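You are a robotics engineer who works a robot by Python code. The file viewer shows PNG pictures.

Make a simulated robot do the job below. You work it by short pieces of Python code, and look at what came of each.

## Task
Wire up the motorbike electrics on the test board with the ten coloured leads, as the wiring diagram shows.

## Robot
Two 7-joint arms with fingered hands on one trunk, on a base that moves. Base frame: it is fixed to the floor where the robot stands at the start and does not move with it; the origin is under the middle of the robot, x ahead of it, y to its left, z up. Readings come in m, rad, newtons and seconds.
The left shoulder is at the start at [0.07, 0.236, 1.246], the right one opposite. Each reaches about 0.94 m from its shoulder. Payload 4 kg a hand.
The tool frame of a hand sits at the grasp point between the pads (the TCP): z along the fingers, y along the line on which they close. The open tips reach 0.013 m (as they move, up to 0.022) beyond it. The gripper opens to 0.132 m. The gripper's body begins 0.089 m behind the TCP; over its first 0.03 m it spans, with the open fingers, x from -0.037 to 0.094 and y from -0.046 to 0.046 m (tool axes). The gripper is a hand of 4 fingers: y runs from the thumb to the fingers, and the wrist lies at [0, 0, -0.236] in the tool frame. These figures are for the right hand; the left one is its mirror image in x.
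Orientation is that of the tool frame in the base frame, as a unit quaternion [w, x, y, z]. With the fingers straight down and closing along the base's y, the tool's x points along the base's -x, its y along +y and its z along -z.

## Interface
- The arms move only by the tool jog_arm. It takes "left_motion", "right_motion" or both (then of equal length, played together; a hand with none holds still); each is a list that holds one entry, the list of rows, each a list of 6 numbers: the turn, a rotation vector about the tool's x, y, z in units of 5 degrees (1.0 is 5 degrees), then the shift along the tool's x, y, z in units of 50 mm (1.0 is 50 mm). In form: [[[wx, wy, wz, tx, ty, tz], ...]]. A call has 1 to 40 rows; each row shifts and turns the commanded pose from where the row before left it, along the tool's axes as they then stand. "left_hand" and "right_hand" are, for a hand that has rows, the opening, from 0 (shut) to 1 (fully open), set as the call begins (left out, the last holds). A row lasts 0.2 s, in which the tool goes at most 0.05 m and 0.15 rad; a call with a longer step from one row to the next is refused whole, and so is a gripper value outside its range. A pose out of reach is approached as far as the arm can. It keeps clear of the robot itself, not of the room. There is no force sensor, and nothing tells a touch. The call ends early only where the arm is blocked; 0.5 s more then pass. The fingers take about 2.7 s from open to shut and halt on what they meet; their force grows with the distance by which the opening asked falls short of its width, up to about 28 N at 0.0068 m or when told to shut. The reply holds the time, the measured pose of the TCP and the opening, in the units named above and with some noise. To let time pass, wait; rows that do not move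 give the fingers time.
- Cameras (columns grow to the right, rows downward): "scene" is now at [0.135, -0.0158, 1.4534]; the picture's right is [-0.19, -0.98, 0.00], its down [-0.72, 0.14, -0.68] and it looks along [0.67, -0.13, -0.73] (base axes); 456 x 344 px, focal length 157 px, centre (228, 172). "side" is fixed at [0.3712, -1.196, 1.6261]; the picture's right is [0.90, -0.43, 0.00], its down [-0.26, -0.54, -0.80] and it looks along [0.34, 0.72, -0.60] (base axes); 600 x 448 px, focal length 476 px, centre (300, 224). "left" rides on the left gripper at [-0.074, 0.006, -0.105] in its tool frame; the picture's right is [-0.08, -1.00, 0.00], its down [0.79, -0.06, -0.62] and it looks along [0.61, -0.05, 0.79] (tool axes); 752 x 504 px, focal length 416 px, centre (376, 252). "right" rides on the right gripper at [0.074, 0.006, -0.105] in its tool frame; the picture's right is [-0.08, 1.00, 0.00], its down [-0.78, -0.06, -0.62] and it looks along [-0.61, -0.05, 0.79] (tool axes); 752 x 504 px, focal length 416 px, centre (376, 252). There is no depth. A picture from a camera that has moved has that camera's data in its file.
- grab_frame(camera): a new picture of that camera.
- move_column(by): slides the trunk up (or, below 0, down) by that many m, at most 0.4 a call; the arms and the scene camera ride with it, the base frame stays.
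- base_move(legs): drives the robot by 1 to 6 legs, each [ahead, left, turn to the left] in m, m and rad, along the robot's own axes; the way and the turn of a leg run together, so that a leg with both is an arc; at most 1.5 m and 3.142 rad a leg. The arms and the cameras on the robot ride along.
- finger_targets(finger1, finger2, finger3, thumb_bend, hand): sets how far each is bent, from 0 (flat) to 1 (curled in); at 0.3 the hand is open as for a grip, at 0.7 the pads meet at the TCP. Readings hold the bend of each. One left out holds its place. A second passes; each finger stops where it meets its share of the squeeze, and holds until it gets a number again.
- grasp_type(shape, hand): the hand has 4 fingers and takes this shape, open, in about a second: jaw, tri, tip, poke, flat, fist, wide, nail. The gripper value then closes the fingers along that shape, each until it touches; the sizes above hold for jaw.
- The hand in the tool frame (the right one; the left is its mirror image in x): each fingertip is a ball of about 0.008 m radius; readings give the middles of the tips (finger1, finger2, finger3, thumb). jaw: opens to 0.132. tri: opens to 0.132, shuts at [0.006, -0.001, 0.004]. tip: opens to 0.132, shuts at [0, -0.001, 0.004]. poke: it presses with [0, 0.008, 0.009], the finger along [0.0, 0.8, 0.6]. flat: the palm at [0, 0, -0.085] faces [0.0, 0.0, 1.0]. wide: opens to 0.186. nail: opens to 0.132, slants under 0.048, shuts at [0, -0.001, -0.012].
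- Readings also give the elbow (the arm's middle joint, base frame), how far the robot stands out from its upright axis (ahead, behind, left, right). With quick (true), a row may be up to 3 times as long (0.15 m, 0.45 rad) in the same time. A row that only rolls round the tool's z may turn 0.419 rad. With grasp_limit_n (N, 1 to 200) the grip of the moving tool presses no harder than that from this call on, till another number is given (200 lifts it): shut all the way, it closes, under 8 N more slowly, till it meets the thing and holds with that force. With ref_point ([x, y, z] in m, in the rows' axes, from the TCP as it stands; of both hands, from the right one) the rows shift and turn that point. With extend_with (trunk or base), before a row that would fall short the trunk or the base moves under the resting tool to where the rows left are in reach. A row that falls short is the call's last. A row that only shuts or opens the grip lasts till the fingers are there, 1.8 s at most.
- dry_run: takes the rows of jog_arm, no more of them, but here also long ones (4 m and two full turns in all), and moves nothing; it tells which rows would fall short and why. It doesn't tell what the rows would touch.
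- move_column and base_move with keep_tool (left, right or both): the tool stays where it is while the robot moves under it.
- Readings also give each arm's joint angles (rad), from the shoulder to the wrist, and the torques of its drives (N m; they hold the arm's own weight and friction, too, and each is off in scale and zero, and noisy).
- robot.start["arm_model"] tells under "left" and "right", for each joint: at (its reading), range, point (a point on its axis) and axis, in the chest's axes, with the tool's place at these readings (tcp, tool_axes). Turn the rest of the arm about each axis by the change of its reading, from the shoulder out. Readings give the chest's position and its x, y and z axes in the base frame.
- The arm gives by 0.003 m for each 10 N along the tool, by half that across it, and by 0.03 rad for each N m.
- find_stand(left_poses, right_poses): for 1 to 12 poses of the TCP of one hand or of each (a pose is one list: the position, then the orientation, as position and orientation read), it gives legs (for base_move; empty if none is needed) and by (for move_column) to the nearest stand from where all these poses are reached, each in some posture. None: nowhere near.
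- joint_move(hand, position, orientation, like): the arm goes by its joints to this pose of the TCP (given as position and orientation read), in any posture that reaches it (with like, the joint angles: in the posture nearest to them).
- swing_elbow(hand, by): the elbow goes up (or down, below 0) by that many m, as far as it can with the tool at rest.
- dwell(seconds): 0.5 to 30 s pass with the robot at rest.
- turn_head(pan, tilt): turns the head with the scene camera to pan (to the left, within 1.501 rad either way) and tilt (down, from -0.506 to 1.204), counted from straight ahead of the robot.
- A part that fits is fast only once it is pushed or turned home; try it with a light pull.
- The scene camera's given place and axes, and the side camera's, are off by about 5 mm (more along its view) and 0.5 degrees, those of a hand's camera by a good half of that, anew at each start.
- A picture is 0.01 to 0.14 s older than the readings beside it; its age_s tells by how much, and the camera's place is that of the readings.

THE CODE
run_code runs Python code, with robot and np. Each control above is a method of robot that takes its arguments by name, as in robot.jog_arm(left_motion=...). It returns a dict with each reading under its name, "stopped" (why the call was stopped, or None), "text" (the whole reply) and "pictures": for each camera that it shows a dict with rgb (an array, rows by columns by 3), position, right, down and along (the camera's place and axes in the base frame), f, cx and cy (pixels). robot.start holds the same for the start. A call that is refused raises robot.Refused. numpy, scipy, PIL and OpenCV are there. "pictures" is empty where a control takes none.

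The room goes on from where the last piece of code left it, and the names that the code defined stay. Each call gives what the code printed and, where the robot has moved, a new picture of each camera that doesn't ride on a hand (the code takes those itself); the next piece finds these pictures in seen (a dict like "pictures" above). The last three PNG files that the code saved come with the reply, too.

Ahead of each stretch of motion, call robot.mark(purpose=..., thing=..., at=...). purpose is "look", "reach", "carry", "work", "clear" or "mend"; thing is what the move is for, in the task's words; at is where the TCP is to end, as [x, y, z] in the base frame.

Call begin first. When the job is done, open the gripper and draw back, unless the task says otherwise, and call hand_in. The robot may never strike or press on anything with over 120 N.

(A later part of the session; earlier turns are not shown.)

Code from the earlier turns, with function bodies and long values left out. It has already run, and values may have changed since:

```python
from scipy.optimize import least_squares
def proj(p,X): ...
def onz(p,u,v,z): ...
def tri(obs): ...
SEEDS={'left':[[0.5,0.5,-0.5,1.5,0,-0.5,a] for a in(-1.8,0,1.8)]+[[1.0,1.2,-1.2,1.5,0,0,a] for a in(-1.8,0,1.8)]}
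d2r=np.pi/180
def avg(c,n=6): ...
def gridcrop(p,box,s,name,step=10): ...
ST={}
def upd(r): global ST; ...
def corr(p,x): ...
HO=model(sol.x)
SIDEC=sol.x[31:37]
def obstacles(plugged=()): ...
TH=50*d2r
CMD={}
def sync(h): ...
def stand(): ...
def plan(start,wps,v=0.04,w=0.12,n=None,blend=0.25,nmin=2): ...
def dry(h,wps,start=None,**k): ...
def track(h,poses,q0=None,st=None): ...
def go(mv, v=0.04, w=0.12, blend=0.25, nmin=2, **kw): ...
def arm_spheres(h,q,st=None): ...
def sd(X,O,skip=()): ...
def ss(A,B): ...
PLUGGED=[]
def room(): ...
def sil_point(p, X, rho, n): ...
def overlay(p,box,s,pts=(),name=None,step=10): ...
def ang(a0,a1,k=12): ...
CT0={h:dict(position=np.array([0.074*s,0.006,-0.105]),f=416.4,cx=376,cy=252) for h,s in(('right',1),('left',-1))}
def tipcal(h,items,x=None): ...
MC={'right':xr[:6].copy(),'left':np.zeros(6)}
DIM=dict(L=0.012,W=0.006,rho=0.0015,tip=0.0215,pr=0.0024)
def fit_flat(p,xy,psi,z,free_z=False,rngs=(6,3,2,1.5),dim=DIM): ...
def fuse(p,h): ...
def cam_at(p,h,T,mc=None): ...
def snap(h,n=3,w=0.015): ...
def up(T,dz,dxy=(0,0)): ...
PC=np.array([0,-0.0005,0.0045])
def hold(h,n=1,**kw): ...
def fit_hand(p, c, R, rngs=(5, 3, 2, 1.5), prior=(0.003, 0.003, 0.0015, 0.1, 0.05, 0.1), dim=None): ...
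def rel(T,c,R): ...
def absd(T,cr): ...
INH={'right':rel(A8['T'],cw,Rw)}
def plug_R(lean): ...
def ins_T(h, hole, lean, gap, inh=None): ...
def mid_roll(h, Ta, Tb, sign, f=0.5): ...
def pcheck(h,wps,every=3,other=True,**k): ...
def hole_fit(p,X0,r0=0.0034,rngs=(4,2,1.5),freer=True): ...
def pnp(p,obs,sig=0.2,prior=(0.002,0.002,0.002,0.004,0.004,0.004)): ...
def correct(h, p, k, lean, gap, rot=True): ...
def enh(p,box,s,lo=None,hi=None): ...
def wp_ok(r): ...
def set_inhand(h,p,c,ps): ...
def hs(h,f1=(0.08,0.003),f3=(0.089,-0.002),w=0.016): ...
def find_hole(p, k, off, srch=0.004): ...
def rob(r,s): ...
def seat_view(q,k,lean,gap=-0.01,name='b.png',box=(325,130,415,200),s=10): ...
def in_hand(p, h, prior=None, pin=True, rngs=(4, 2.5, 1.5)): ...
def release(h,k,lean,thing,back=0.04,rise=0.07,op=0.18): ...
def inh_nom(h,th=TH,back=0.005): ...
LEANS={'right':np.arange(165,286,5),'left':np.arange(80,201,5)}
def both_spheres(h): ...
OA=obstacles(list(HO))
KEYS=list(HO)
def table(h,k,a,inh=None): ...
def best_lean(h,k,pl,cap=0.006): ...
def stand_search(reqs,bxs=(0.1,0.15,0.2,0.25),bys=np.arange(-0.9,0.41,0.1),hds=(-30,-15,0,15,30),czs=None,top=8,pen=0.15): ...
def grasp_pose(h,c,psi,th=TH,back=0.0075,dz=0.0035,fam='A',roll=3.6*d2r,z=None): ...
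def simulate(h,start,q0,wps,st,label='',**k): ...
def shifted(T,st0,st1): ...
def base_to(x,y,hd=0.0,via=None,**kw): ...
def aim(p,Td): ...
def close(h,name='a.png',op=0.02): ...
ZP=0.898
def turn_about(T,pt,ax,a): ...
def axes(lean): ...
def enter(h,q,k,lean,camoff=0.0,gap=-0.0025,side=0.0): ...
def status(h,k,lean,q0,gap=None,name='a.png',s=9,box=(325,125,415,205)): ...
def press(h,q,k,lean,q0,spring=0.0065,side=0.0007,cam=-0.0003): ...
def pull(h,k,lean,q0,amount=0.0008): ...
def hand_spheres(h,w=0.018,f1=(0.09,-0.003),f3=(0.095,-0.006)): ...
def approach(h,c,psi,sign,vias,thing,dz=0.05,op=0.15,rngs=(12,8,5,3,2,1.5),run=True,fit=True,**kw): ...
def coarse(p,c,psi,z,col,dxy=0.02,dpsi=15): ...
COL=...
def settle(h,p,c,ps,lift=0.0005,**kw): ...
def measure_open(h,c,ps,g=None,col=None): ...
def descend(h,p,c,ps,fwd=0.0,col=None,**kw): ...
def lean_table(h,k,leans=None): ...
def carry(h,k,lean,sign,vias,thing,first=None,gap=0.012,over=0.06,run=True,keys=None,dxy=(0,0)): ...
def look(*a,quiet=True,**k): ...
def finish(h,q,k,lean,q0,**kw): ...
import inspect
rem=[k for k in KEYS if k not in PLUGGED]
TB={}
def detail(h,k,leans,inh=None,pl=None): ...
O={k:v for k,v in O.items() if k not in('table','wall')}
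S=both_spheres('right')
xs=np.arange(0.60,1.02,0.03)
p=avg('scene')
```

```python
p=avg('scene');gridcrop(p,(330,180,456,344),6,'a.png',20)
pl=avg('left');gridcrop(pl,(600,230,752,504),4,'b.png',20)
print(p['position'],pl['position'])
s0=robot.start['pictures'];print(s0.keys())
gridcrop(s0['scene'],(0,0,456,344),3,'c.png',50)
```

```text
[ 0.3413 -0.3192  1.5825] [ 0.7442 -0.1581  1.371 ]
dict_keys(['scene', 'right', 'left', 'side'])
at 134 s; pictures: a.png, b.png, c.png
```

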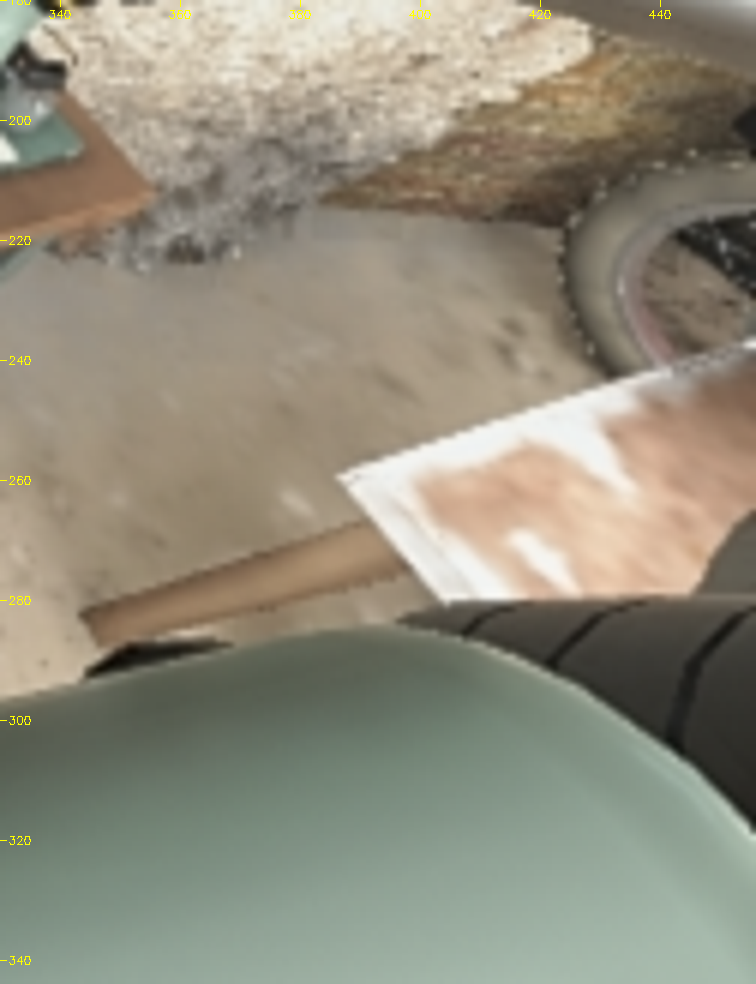

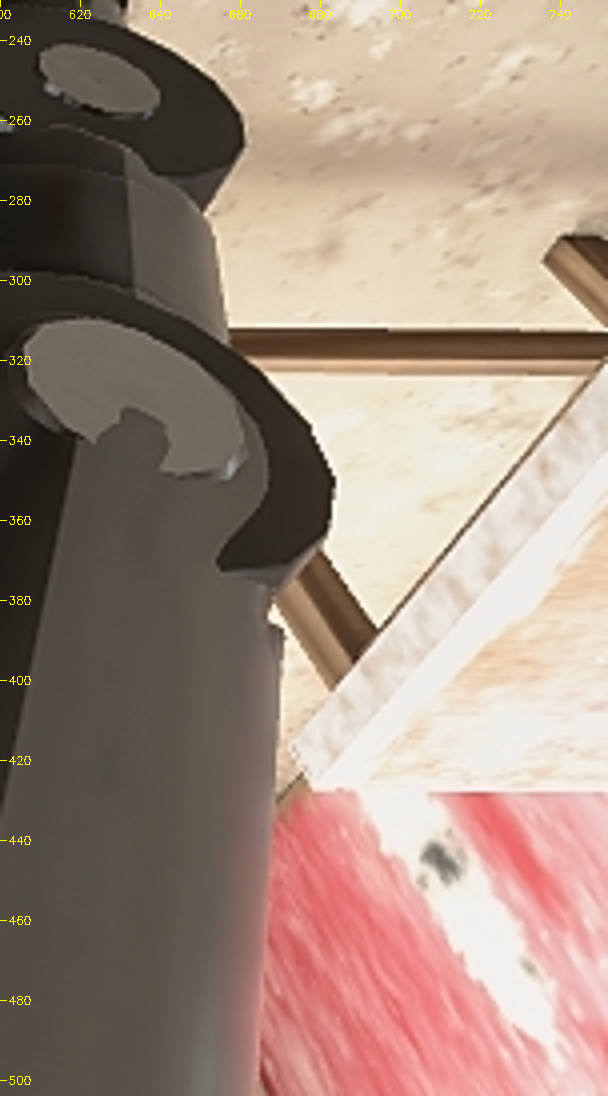

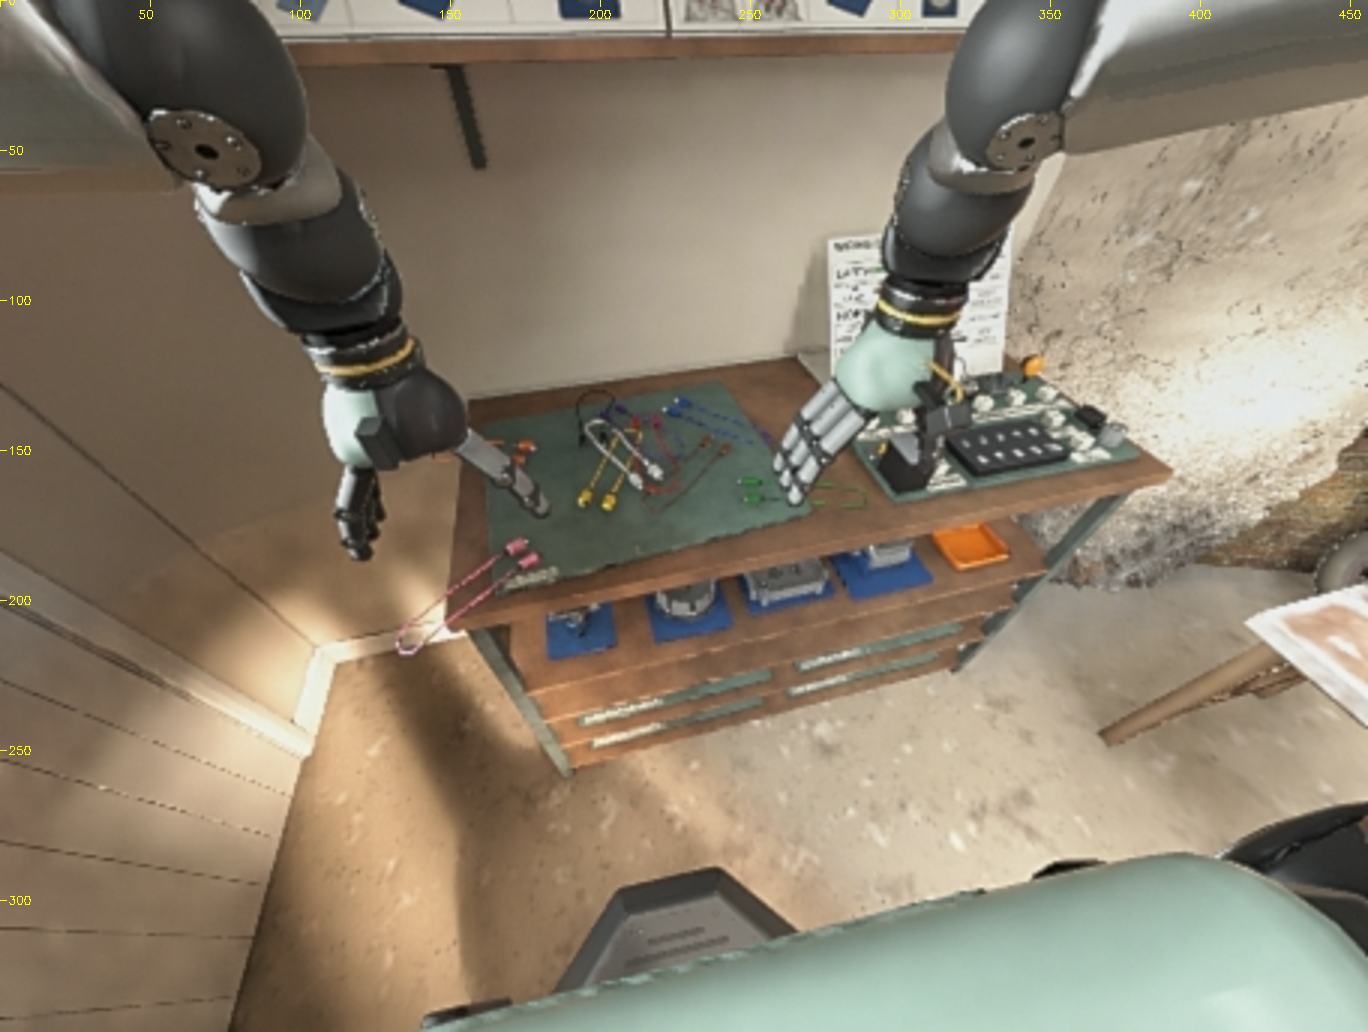

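```python
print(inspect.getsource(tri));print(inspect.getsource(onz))
s0s=robot.start['pictures']['scene']
def ray(p,uv):
    d=np.array(p['along'])+(uv[0]-p['cx'])/p['f']*np.array(p['right'])+(uv[1]-p['cy'])/p['f']*np.array(p['down']);return np.array(p['position']),d/np.linalg.norm(d)
def tri2(*L):
    A=np.zeros((3,3));b=np.zeros(3)
    for p_,uv in L:
        o,d=ray(p_,uv);M=np.eye(3)-np.outer(d,d);A+=M;b+=M@o
    return np.linalg.solve(A,b)
print('corner',tri2((s0s,(415,206.5)),(p,(386,259.5))))
print('foot',tri2((s0s,(367,246)),(p,(344,284))),onz(s0s,np.array([[367,246]]),0),onz(p,np.array([[344,284]]),0))
print('far corner',onz(pl,np.array([[676,427]]),0.75),onz(pl,np.array([[752,345]]),0.75))
print('base edge',onz(pl,np.array([[497,130],[321,130],[490,190]]),0.25))
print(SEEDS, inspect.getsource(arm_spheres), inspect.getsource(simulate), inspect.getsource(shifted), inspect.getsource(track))
```

```text
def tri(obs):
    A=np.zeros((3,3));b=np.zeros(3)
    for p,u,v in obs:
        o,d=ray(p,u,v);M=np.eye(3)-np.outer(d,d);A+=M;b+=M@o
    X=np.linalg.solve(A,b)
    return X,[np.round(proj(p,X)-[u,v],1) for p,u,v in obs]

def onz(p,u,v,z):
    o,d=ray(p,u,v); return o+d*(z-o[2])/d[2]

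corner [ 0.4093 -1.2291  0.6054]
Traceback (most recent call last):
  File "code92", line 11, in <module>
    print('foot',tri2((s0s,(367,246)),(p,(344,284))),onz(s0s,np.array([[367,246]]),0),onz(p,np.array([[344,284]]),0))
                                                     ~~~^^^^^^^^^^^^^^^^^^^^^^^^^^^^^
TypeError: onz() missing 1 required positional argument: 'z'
at 134 s; pictures: none, as the robot has not moved
```

```python
def ray(p,u,v):
    d=np.array(p['along'])+(u-p['cx'])/p['f']*np.array(p['right'])+(v-p['cy'])/p['f']*np.array(p['down']);return np.array(p['position'],float),d/np.linalg.norm(d)
print('corner',tri([(s0s,415,206.5),(p,386,259.5)]))
print('foot',onz(s0s,367,246,0),onz(p,344,284,0))
print('far corner',onz(pl,676,427,0.6),onz(pl,752,345,0.6))
print('base edge',onz(pl,497,130,0.25),onz(pl,321,130,0.25))
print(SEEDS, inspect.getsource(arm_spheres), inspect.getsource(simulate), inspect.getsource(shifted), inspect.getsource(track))
import re
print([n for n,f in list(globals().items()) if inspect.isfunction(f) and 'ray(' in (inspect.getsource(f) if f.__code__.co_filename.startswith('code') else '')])
```

```text
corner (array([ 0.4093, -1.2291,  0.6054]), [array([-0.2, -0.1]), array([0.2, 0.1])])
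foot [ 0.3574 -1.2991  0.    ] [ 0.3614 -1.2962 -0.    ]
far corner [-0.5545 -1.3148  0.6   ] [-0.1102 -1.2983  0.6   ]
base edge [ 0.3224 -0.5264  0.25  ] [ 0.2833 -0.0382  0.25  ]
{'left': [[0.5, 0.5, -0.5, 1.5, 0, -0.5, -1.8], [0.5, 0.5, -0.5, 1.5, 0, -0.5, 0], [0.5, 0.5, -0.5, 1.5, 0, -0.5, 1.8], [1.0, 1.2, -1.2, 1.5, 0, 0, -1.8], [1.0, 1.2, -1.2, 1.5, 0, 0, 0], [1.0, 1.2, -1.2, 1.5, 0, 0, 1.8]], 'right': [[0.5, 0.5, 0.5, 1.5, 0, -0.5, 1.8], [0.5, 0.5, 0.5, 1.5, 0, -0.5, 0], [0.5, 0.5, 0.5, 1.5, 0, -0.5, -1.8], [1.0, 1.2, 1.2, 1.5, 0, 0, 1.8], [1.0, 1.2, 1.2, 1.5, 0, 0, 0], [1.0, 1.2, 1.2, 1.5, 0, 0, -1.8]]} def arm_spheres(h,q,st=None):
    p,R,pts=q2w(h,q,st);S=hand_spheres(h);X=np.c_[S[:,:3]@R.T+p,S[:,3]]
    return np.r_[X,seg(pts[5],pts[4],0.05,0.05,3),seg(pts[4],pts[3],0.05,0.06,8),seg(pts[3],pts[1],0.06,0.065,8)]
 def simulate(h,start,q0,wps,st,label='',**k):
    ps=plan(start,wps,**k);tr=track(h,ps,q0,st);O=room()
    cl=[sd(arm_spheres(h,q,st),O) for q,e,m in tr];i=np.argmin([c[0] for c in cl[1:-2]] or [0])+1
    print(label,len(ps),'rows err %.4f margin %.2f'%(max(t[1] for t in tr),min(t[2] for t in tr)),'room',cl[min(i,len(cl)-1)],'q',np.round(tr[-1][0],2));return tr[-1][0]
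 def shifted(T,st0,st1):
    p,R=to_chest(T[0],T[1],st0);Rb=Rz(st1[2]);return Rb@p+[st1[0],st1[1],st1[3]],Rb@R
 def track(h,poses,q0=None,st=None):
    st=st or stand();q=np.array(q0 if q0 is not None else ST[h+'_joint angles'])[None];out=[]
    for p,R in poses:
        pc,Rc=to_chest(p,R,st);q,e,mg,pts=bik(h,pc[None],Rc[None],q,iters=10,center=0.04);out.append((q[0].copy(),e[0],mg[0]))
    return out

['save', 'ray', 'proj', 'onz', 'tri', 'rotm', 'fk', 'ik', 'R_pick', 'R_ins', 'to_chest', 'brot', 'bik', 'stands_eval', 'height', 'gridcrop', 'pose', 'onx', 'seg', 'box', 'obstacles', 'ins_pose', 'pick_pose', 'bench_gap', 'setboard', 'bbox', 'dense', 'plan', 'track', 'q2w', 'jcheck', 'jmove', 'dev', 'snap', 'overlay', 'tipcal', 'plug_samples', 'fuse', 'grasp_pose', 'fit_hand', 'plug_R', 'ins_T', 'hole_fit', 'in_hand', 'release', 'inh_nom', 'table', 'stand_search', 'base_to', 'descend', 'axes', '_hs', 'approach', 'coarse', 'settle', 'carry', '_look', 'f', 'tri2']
at 134 s; pictures: none, as the robot has not moved
```

```python
am=robot.start['arm_model'];print([j['range'] for j in am['left']['joints']] if 'joints' in am['left'] else am['left'].keys())
P1=np.array([0.94,-0.005]);P2=np.array([0.963,-0.04])
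kw=dict(back=0.007,roll=2.8*d2r)
gl=grasp_pose('left',P1,38*d2r,**kw);gr=grasp_pose('right',P2,30*d2r,**kw)
print('picks');stand_search([('left',gl),('right',gr)],bxs=(0.2,0.25),hds=(-15,0,15),pen=0.05)
print('ins');stand_search([('left',ins_T('left',HO['HORN'],160*d2r,0,inh_nom('left'))),('right',ins_T('right',HO['J3'],235*d2r,0,inh_nom('right')))],bxs=(0.15,0.2,0.25),hds=(-15,0,15),pen=0.05)
print(TH/d2r, stand())
```

```text
dict_keys(['at', 'range', 'point', 'axis', 'slides', 'tcp', 'tool_axes'])
picks
[ 0.24 -0.1   0.    1.37] [0.46 0.43] [ 1.   0.1 -1.3  1.  -0.7 -1.4 -2.3] [ 0.5  0.  -0.6  1.2 -0.2 -0.7  1.9]
[ 0.25 -0.3  15.    1.37] [0.57 0.4 ] [ 1.1  0.2 -1.6  1.  -0.7 -1.1 -2.4] [ 1.3 -0.  -2.1  1.  -0.3 -0.6 -2.6]
[ 0.24 -0.2  15.    1.37] [0.34 0.48] [ 1.1 -0.1 -1.5  0.9 -0.6 -1.2 -2.4] [ 0.4  0.1 -0.6  1.3  0.  -0.8  1.9]
[ 0.19 -0.1   0.    1.37] [0.33 0.37] [ 1.  -0.1 -1.4  0.6 -0.6 -1.2 -2.4] [ 0.7 -0.  -0.6  0.9 -0.2 -0.6  1.9]
[  0.23  -0.   -15.     1.37] [0.44 0.33] [ 0.8  0.  -1.3  0.9  1.  -1.5  2.5] [ 0.6 -0.1 -0.7  1.  -0.4 -0.6  1.9]
[ 0.2  -0.3  15.    1.37] [0.4  0.31] [ 1.1 -0.  -1.7  0.7 -0.6 -0.9 -2.4] [ 1.3 -0.1 -2.1  0.7 -0.3 -0.4 -2.6]
[ 0.24 -0.2   0.    1.37] [0.62 0.29] [ 1.   0.3 -1.3  1.2 -0.8 -1.4 -2.2] [ 1.3 -0.1 -2.2  1.  -0.3 -0.4 -2.7]
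[  0.18  -0.   -15.     1.37] [0.45 0.21] [ 1.   0.  -1.2  0.7 -0.6 -1.4 -2.4] [ 1.3 -0.2 -2.3  0.6 -0.1  0.  -2.8]
ins
[ 0.22 -0.7   0.    1.37] [0.76 0.54] [ 1.   0.4 -1.4  1.6 -0.7 -0.9  0.2] [ 0.6  0.7 -1.   1.9 -0.9 -0.5 -0.4]
[ 0.18 -0.8  15.    1.37] [0.61 0.56] [ 1.1  0.2 -1.5  1.3 -0.6 -0.5  0.1] [ 0.5  0.6 -0.8  1.8 -0.9 -0.6 -0.4]
[ 0.17 -0.7   0.    1.37] [0.71 0.54] [ 1.1  0.3 -1.4  1.4 -0.7 -0.7  0.2] [ 0.7  0.6 -1.   1.7 -0.9 -0.4 -0.5]
[ 0.23 -0.9  15.    1.37] [0.87 0.56] [ 1.2  0.5 -1.6  1.6 -0.6 -0.5  0.1] [ 0.5  0.3 -0.8  1.8 -0.9 -0.9 -0.4]
[ 0.18 -0.9  15.    1.37] [0.83 0.57] [ 1.1  0.4 -1.5  1.4 -0.6 -0.4  0. ] [ 0.6  0.4 -0.8  1.7 -0.9 -0.8 -0.4]
[ 0.28 -0.9  15.    1.37] [0.71 0.57] [ 0.8  0.6 -1.2  1.8 -0.7 -0.7 -0.1] [ 0.3  0.3 -0.7  1.9 -0.9 -1.  -0.5]
[ 0.18 -0.8   0.    1.37] [0.88 0.54] [ 1.2  0.6 -1.6  1.6 -0.6 -0.6  0.3] [ 0.7  0.4 -1.   1.6 -0.9 -0.6 -0.5]
[  0.27  -0.6  -15.     1.37] [0.73 0.53] [ 0.5  0.3 -0.9  1.8 -0.4 -1.3 -0.3] [ 0.8  0.7 -1.1  1.8 -0.9 -0.3 -0.5]
50.0 (0.2099, -0.3031, 0.007, 1.3737)
at 134 s; pictures: none, as the robot has not moved
```

```python
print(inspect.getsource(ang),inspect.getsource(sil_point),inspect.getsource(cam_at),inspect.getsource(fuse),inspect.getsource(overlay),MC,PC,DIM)
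L0=snap('left',4)
robot.mark(purpose='reach',thing='purple lead, plug for the horn',at=[0.94,-0.005,0.90])
upd(robot.grasp_type(shape='tip',hand='left'));sync('left')
L1=snap('left',4);print(L1['tips'])
a=np.linspace(0,2*np.pi,40);n=np.c_[np.cos(a),np.sin(a)]
def tipov(p,h,x=None):
    c=corr(CT0[h],MC[h] if x is None else x[:6])
    return [(sil_point(c,np.tile(X,(len(n),1)),np.full(len(n),r_),n),(255,0,0)) for X,r_ in zip(p['tips'],(0.008,0.008,0.008,0.009))]
overlay(L0,(0,0,752,504),2,tipov(L0,'left'),'a.png',50);overlay(L1,(0,0,752,504),2,tipov(L1,'left'),'b.png',50)
```

```text
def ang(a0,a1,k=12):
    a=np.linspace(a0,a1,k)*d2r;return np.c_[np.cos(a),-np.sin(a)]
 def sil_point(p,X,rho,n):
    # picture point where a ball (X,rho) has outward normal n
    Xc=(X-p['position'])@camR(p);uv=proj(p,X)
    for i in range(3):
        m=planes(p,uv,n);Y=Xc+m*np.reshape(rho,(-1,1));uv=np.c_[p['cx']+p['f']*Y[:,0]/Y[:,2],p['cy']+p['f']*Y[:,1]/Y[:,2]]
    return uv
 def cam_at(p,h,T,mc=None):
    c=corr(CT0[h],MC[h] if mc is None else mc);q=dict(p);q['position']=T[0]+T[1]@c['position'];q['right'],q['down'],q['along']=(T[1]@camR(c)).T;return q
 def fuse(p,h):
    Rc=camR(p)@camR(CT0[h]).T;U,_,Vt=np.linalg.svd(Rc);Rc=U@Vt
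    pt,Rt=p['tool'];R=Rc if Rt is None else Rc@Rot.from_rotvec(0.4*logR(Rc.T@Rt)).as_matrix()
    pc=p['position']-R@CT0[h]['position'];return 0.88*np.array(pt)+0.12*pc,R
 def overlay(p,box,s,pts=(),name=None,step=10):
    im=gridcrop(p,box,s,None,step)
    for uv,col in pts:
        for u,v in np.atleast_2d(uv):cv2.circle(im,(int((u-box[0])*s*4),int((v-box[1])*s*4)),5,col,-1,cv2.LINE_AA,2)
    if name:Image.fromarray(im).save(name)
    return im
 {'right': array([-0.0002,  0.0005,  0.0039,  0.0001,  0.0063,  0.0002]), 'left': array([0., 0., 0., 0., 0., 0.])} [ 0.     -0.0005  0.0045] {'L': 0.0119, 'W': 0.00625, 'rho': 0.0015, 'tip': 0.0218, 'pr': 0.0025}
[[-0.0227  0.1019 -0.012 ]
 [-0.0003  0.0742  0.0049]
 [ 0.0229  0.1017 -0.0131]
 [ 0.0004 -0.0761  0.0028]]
at 135 s; pictures: scene, side, a.png, b.png
```

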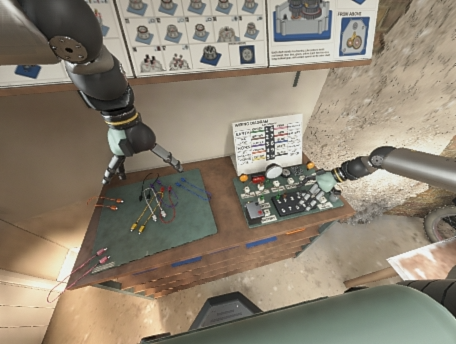

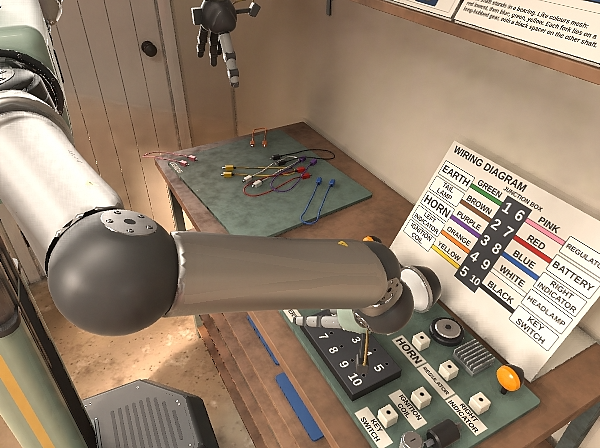

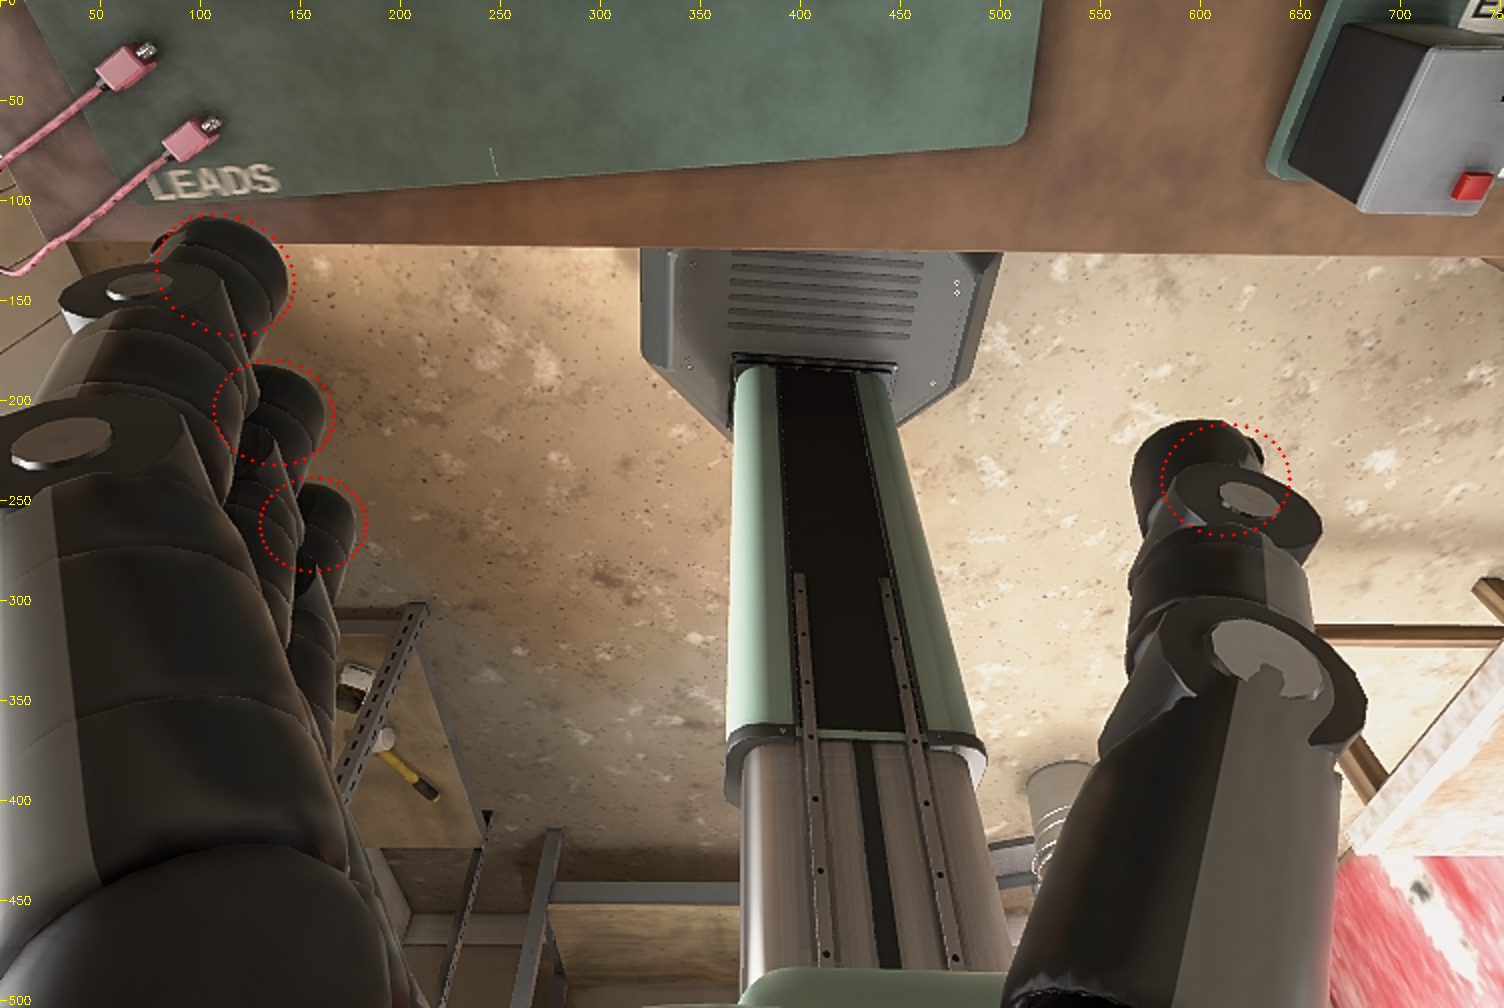

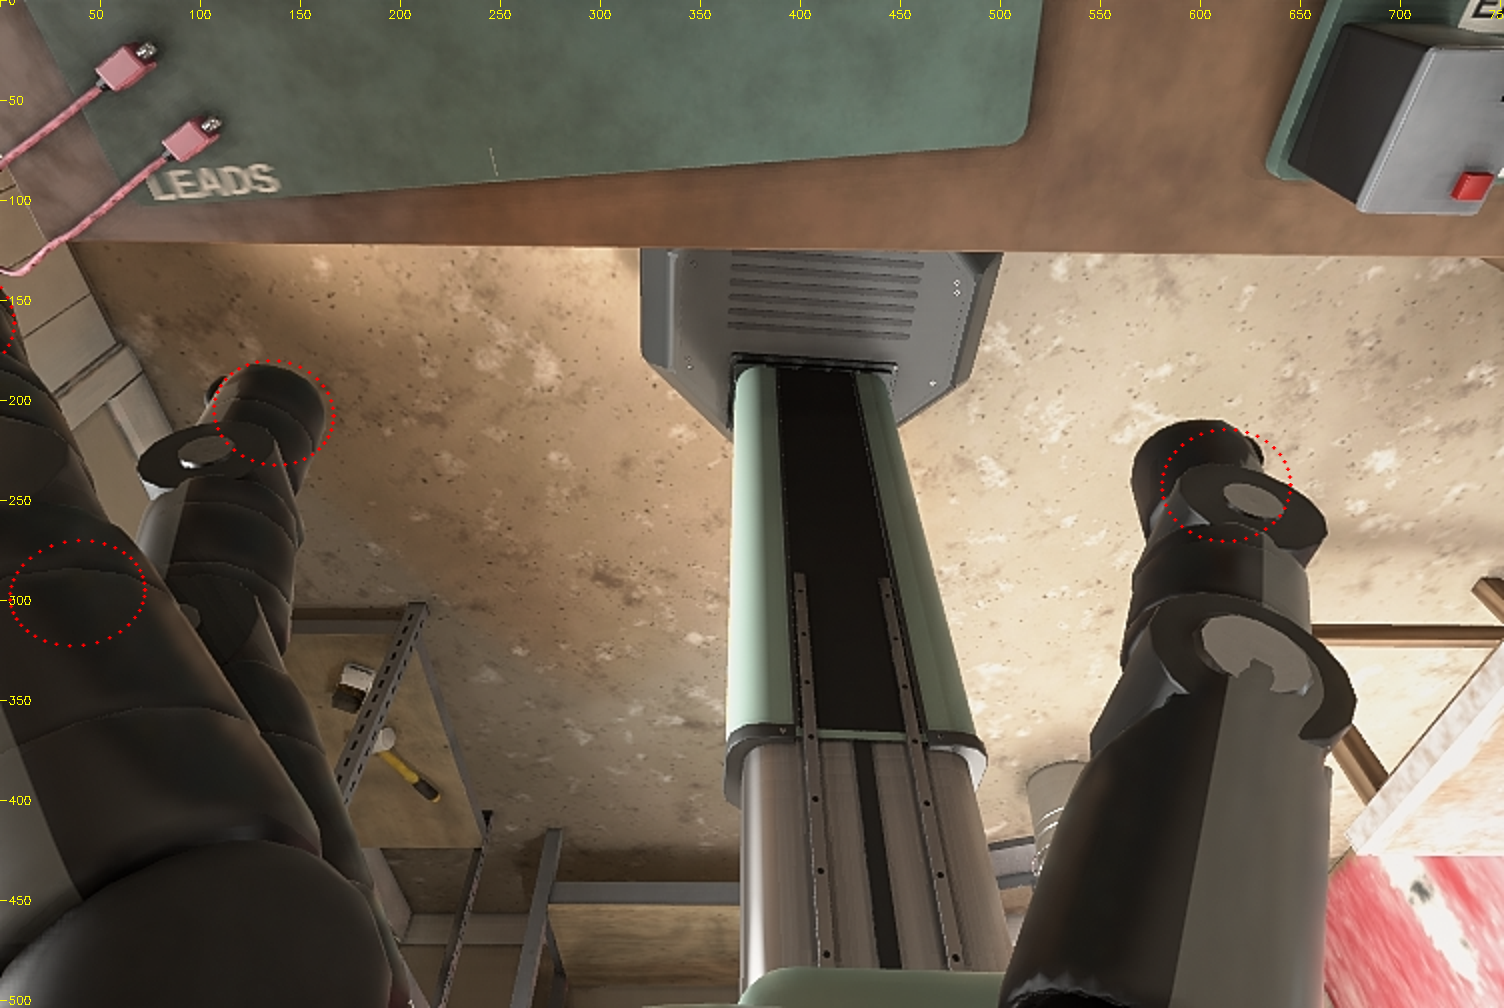

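```python
TJ=[(-0.0228,0.0742,0.0048),(0,0.0742,0.0048),(0.0226,0.074,0.0048),(0,-0.0762,0.0039)]
def f0(y):
    c=corr(CT0['left'],y);r=[]
    for X,rho,nn,val,k in[(TJ[0],.008,(1,0),143.5,0),(TJ[0],.008,(0,-1),108.5,1),(TJ[1],.008,(1,0),162.5,0),(TJ[1],.008,(0,-1),182,1),(TJ[2],.008,(1,0),178,0),(TJ[2],.008,(0,-1),241,1),(TJ[3],.0092,(-1,0),566,0),(TJ[3],.0092,(0,-1),210,1)]:
        r.append(sil_point(c,np.array([X]),np.array([rho]),np.array([nn],float))[0,k]-val)
    return np.r_[r,y[:3]/0.003,y[3:]/0.005]
s=least_squares(f0,np.zeros(6),x_scale=0.003);print(s.x*1000,s.fun)
ITEMS_L=[(L0,TJ[0],0,-20,100),(L0,TJ[1],0,-20,95),(L0,TJ[2],0,-20,90),(L0,TJ[3],1,70,190),(L1,TJ[1],0,-20,110),(L1,(0.0002,-0.0761,0.0035),1,70,190)]
xl,D=tipcal('left',ITEMS_L,np.r_[s.x,0.008,0.0092])
overlay(L0,(0,0,752,504),2,tipov(L0,'left',xl)+[(d[5],(0,255,255)) for d in D[:4]],'a.png',50)
```

```text
[ 2.5887  0.5451 -3.0621  1.0255  2.3066  2.7121] [ 0.0612  0.6195 -0.2798  0.0793 -0.1435 -1.0873  0.4579  0.2244  0.8629  0.1817 -1.0207  0.2051  0.4613  0.5424]
[ 2.334   0.3717 -2.8414  0.2824  1.9013  0.147   7.6574  9.8431] sd [0.9673 0.6954 0.488  4.8205 5.263  2.738  0.131  0.1642] [-0.2 -0.2  0.  -0.   0.   0.   0.2  0.1 -0.2  0.2  0.1 -0.   0.   0.   0.1 -0.1  0.   0.1]
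at 135 s; pictures: a.png
```

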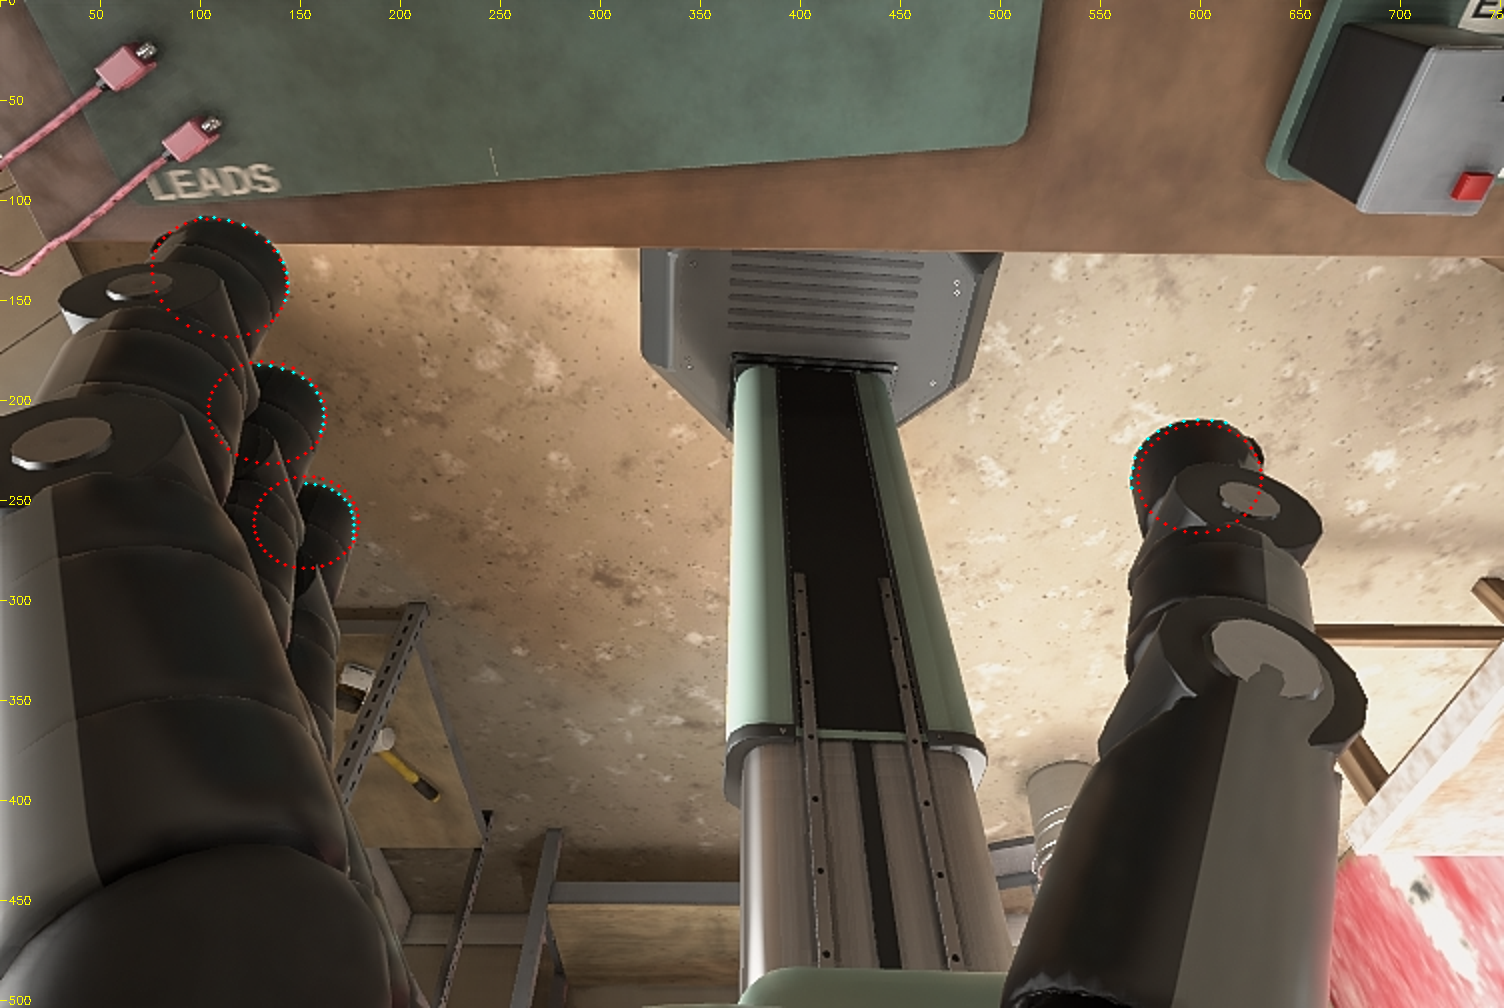

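```python
MC['left']=xl[:6].copy()
KW=dict(back=0.007,roll=2.8*d2r)
def st_of(x,y,hd=0.0):
    s=stand();b=ST['robot x, y, heading'];return (x+s[0]-b[0],y+s[1]-b[1],hd,s[3])
def check2(mv,st=None,start=None,q0=None,label='',**k):
    # both arms played together: room and arm-to-arm clearance
    st=st or stand();start=start or CMD;k.setdefault('w',0.14)
    n=max(len(plan(start[h],wp,**k)) for h,wp in mv.items());O=room();Q={}
    for h in('left','right'):
        q=(q0 or {}).get(h,ST[h+'_joint angles'])
        Q[h]=track(h,plan(start[h],mv[h],n=n,**k),q,st) if h in mv else [(np.array(q),0,9)]*n
    S={h:[arm_spheres(h,t[0],st) for t in Q[h]] for h in Q}
    for h in mv:
        cl=[sd(x,O) for x in S[h]];i=int(np.argmin([c[0] for c in cl[1:-1]] or [0]))+(n>2)
        print(label,h,n,'rows err %.4f margin %.2f'%(max(t[1] for t in Q[h]),min(t[2] for t in Q[h])),'room %.3f %s @%d'%(cl[i][0],cl[i][1],i),'end %.3f %s'%cl[-1],'q',np.round(Q[h][-1][0],2))
    aa=[ss(a,b) for a,b in zip(S['left'],S['right'])];print('   arm-arm %.3f @%d end %.3f'%(min(aa),np.argmin(aa),aa[-1]))
    return {h:Q[h][-1][0] for h in Q}
s0=stand();s1=st_of(0.22,-0.12)
gl=grasp_pose('left',P1,38*d2r,**KW);gr=grasp_pose('right',P2,32*d2r,**KW)
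Lr=shifted(up(gl,0.075),s1,s0);Rr=shifted(up(gr,0.18,(-0.07,-0.30)),s1,s0)
Ta=CMD['right']
mv={'left':[Lr],'right':[(Ta[0]+[0.0,0.0,0.07],mid_roll('right',Ta,Rr,+1,0.15)),(np.array([0.78,-0.62,1.13]),mid_roll('right',Ta,Rr,+1,0.55)),Rr]}
q1=check2(mv)
for h in mv:dry(h,mv[h],w=0.14)
st1={h:shifted(mv[h][-1],s0,s1) for h in mv}
q2=check2({'left':[gl]},s1,st1,q1,'left down')
Lw=up(gl,0.13,(-0.10,0.17));print(Lw[0])
q3=check2({'left':[up(gl,0.05),Lw],'right':[up(gr,0.16,(-0.05,-0.22)),up(gr,0.05)]},s1,{'left':gl,'right':st1['right']},q2,'swap')
q4=check2({'right':[gr]},s1,{'left':Lw,'right':up(gr,0.05)},q3,'right down')
```

```text
left 27 rows err 0.0000 margin 0.15 room 0.073 mat @25 end 0.068 mat q [ 1.49 -0.14 -2.17  0.93 -1.32 -0.56 -1.28]
 right 27 rows err 0.0000 margin 0.02 room 0.072 rJ2 @1 end 0.071 diagram q [ 0.94  1.06 -1.02  1.85 -0.72 -0.34  2.98]
   arm-arm 0.131 @26 end 0.131
left 12 rows: every row is in reach
right 27 rows: every row is in reach
left down left 2 rows err 0.0000 margin 0.21 room 0.030 mat @0 end -0.007 mat q [ 1.29 -0.17 -2.1   0.69 -1.17 -0.7  -1.48]
   arm-arm 0.122 @1 end 0.122
[0.8315 0.1589 1.0342]
swap left 10 rows err 0.0000 margin 0.03 room 0.029 mat @1 end 0.127 mat q [ 1.83  0.3  -2.37  1.82 -1.37 -0.63 -0.89]
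swap right 10 rows err 0.0000 margin 0.05 room 0.050 mat @8 end 0.043 mat q [ 0.73  0.13 -0.9   1.2  -0.35 -0.7   2.34]
   arm-arm 0.086 @2 end 0.119
right down right 2 rows err 0.0000 margin 0.50 room 0.018 mat @0 end -0.007 mat q [ 0.71  0.1  -0.94  1.06 -0.25 -0.59  2.28]
   arm-arm 0.130 @0 end 0.139
at 135 s; pictures: scene, side
```

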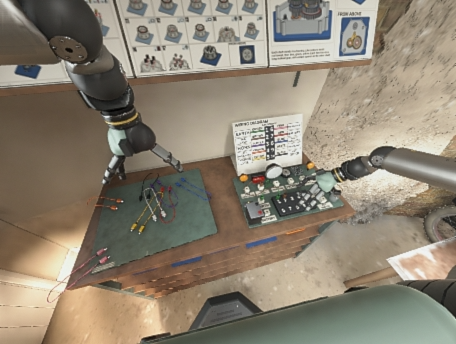

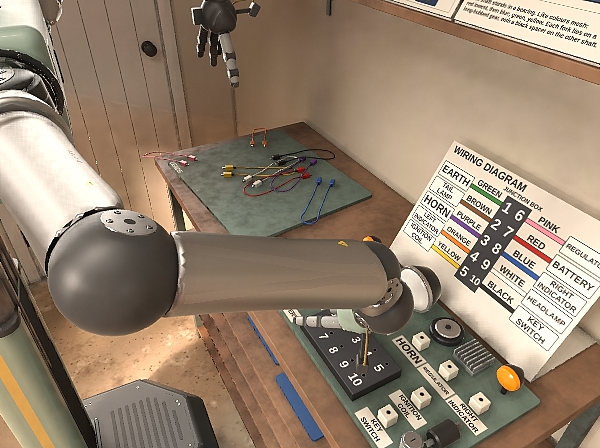

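```python
Rr=(Rr[0],mid_roll('right',Ta,Rr,+1,0.8))
mv={'left':[Lr],'right':[(Ta[0]+[0.0,0.0,0.07],mid_roll('right',Ta,Rr,+1,0.15)),(np.array([0.78,-0.62,1.13]),mid_roll('right',Ta,Rr,+1,0.6)),Rr]}
q1=check2(mv)
ok=all(wp_ok(dry(h,mv[h],w=0.14)) for h in mv)
if ok:
    robot.mark(purpose='reach',thing='purple lead, both plugs',at=[float(x) for x in gl[0]])
    r=go(mv,w=0.14,left_hand=0.15,right_hand=0.15)
    if not r['stopped']:
        base_to(0.22,-0.12,0.0)
        A1=snap('left',4);print(A1['tips'],A1['T'][0],ST['left_elbow'])
        overlay(A1,(0,0,752,504),2,tipov(A1,'left'),'a.png',50)
```

```text
left 22 rows err 0.0000 margin 0.15 room 0.074 mat @20 end 0.068 mat q [ 1.5  -0.15 -2.18  0.94 -1.31 -0.54 -1.27]
 right 22 rows err 0.0000 margin 0.50 room 0.066 diagram @20 end 0.061 diagram q [ 1.36  1.09 -1.54  1.8  -0.61 -0.14  2.41]
   arm-arm 0.107 @21 end 0.107
left 12 rows: every row is in reach
right 22 rows: every row is in reach
left 22 rows; err mm [-0.2  0.8 -0.3] deg [-0.07  0.11 -0.18] q [1.571, -0.164, -2.295, 1.019, -1.29, -0.442, -1.176]
right 22 rows; err mm [-0.4  2.   1.1] deg [ 0.26 -0.01 -0.08] q [1.593, 1.08, -1.833, 1.827, -0.503, -0.115, 2.494]
base [0.2186, -0.1205, -0.01] t 142.3
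[[-0.0227  0.1019 -0.012 ]
 [ 0.      0.0184  0.005 ]
 [ 0.0229  0.1017 -0.0131]
 [-0.0001 -0.0186  0.0029]] [ 0.9323 -0.0186  0.9798] [0.6289, 0.0293, 1.3487]
at 142 s; pictures: scene, side, a.png
```

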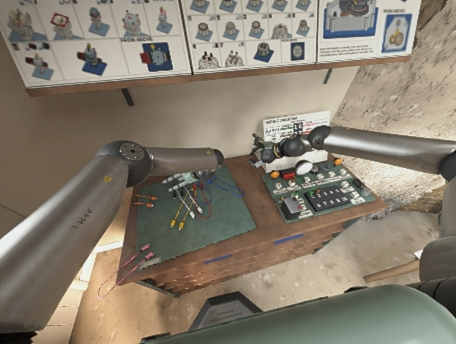

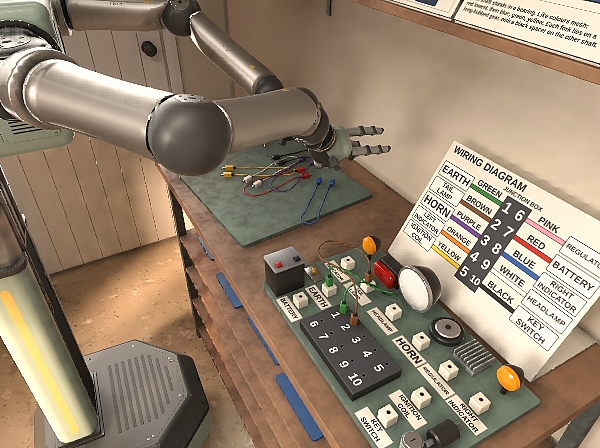

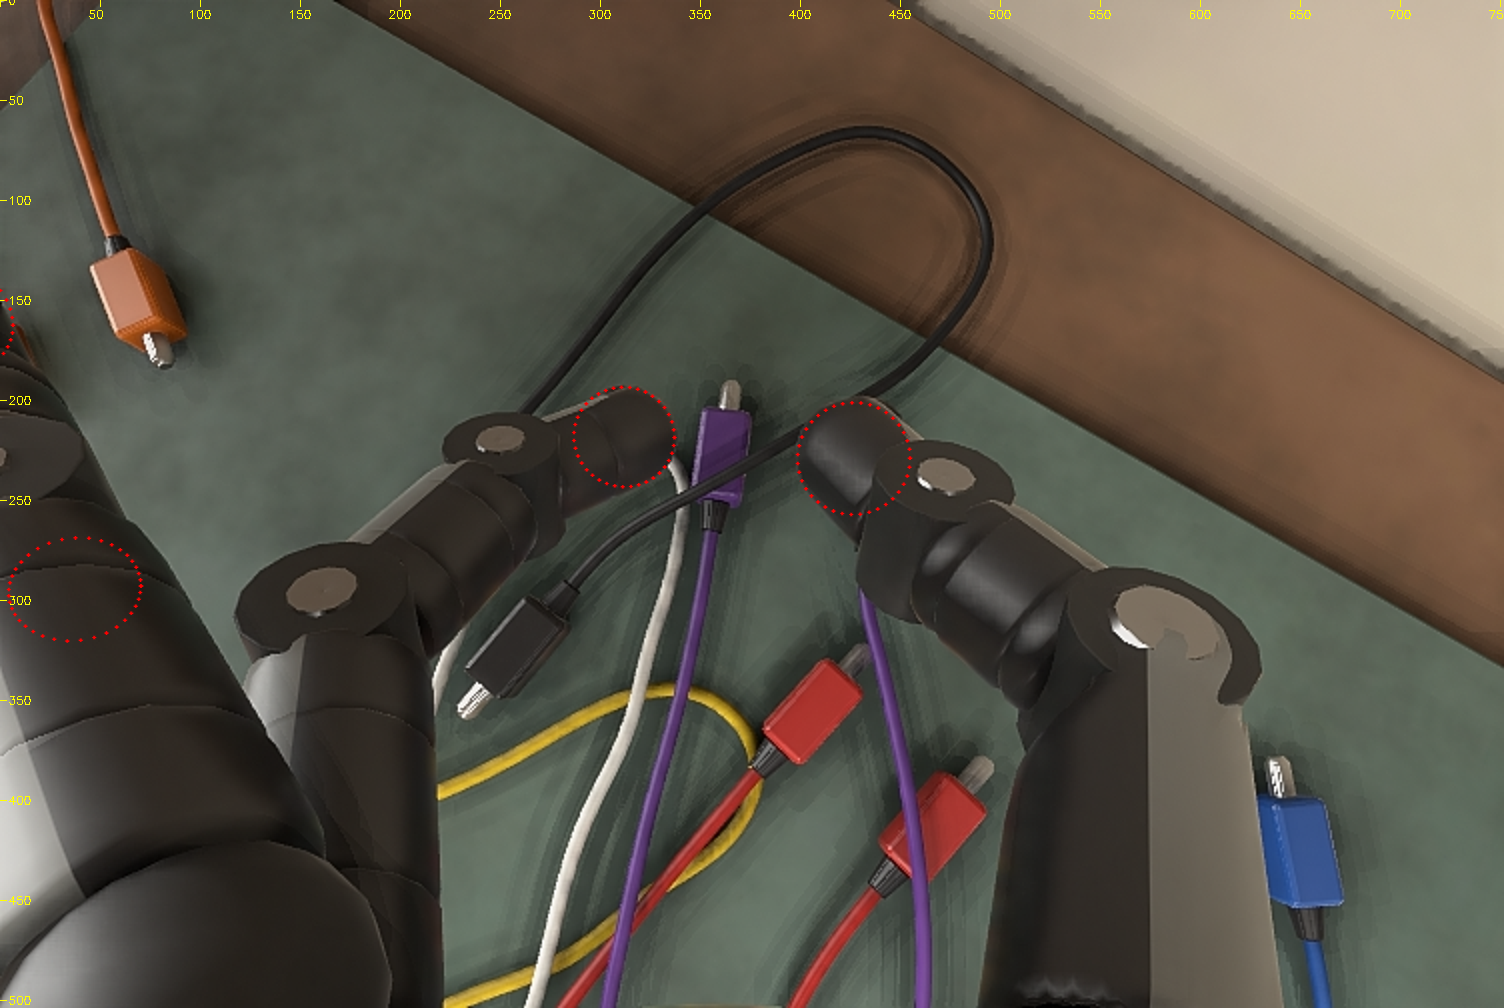

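```python
ITEMS_L+=[(A1,(0,0.0184,0.005),0,-30,110),(A1,(0,-0.0186,0.0032),1,80,200)]
xl,D=tipcal('left',ITEMS_L,xl[:8]);MC['left']=xl[:6].copy()
A1=snap('left',4)
out=[]
for nm,uv,ps,col in[('purple1',(361,225),33,'purple'),('red1',(407,355),0,'red'),('red2',(467,413),0,'red'),('black2',(259,325),180,'black'),('blue1',(652,425),50,'blue'),('orange',(70,150),-115,'orange')]:
    CHROMA=col not in('black','white')
    c=onz(A1,*uv,ZP+0.003);s_,c,ps,m=coarse(A1,c,ps*d2r,ZP,COL[col],dxy=0.008,dpsi=15);c,ps,E=fit_flat(A1,c[:2],ps,ZP,rngs=(4,2,1.5));print(nm,np.round(c,4),round(ps/d2r,1),round(E['rms'],2));out.append((E['e'],(255,0,0)))
CHROMA=True
ps_=corr(avg('side'),SIDEC);print('P2 side',onz(ps_,313.5,162,ZP),'P1 side',onz(ps_,302,159.5,ZP))
a=np.linspace(0,2*np.pi,24);C=np.c_[np.cos(a),np.sin(a),0*a]
g=grasp_pose('left',P2,48*d2r,**KW);t_=g[0]+g[1]@[0.023,0.101,-0.012];print(t_);out.append((proj(A1,t_+0.008*C),(255,255,0)))
overlay(A1,(0,0,752,504),2,out,'a.png',50)
gridcrop(ps_,(240,130,350,230),10,'b.png',10)
```

```text
[ 2.084   0.2192 -2.4882  0.196   3.0276  0.6647  7.8461  9.903 ] sd [0.9342 0.6805 0.4892 4.807  5.4455 2.7076 0.1149 0.1507] [-0.1 -0.1  0.  -0.   0.1  0.   0.2  0.1 -0.1  0.2  0.2  0.1  0.   0.1  0.1 -0.1  0.2  0.2 -0.2 -0.2 -0.1  0.  -0.3 -0.1]
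purple1 [0.9458 0.0001 0.898 ] 30.9 0.29
red1 [ 0.9123 -0.0584  0.898 ] -2.8 0.34
red2 [ 0.91  -0.097  0.898] -3.4 0.25
black2 [0.8775 0.0049 0.898 ] 181.9 0.23
blue1 [ 0.9618 -0.1655  0.898 ] 44.6 0.23
orange [0.8785 0.1466 0.898 ] -111.8 0.34
P2 side [ 0.9667 -0.0279  0.898 ] P1 side [0.9412 0.0021 0.898 ]
[0.8644 0.0025 0.8993]
at 142 s; pictures: a.png, b.png
```

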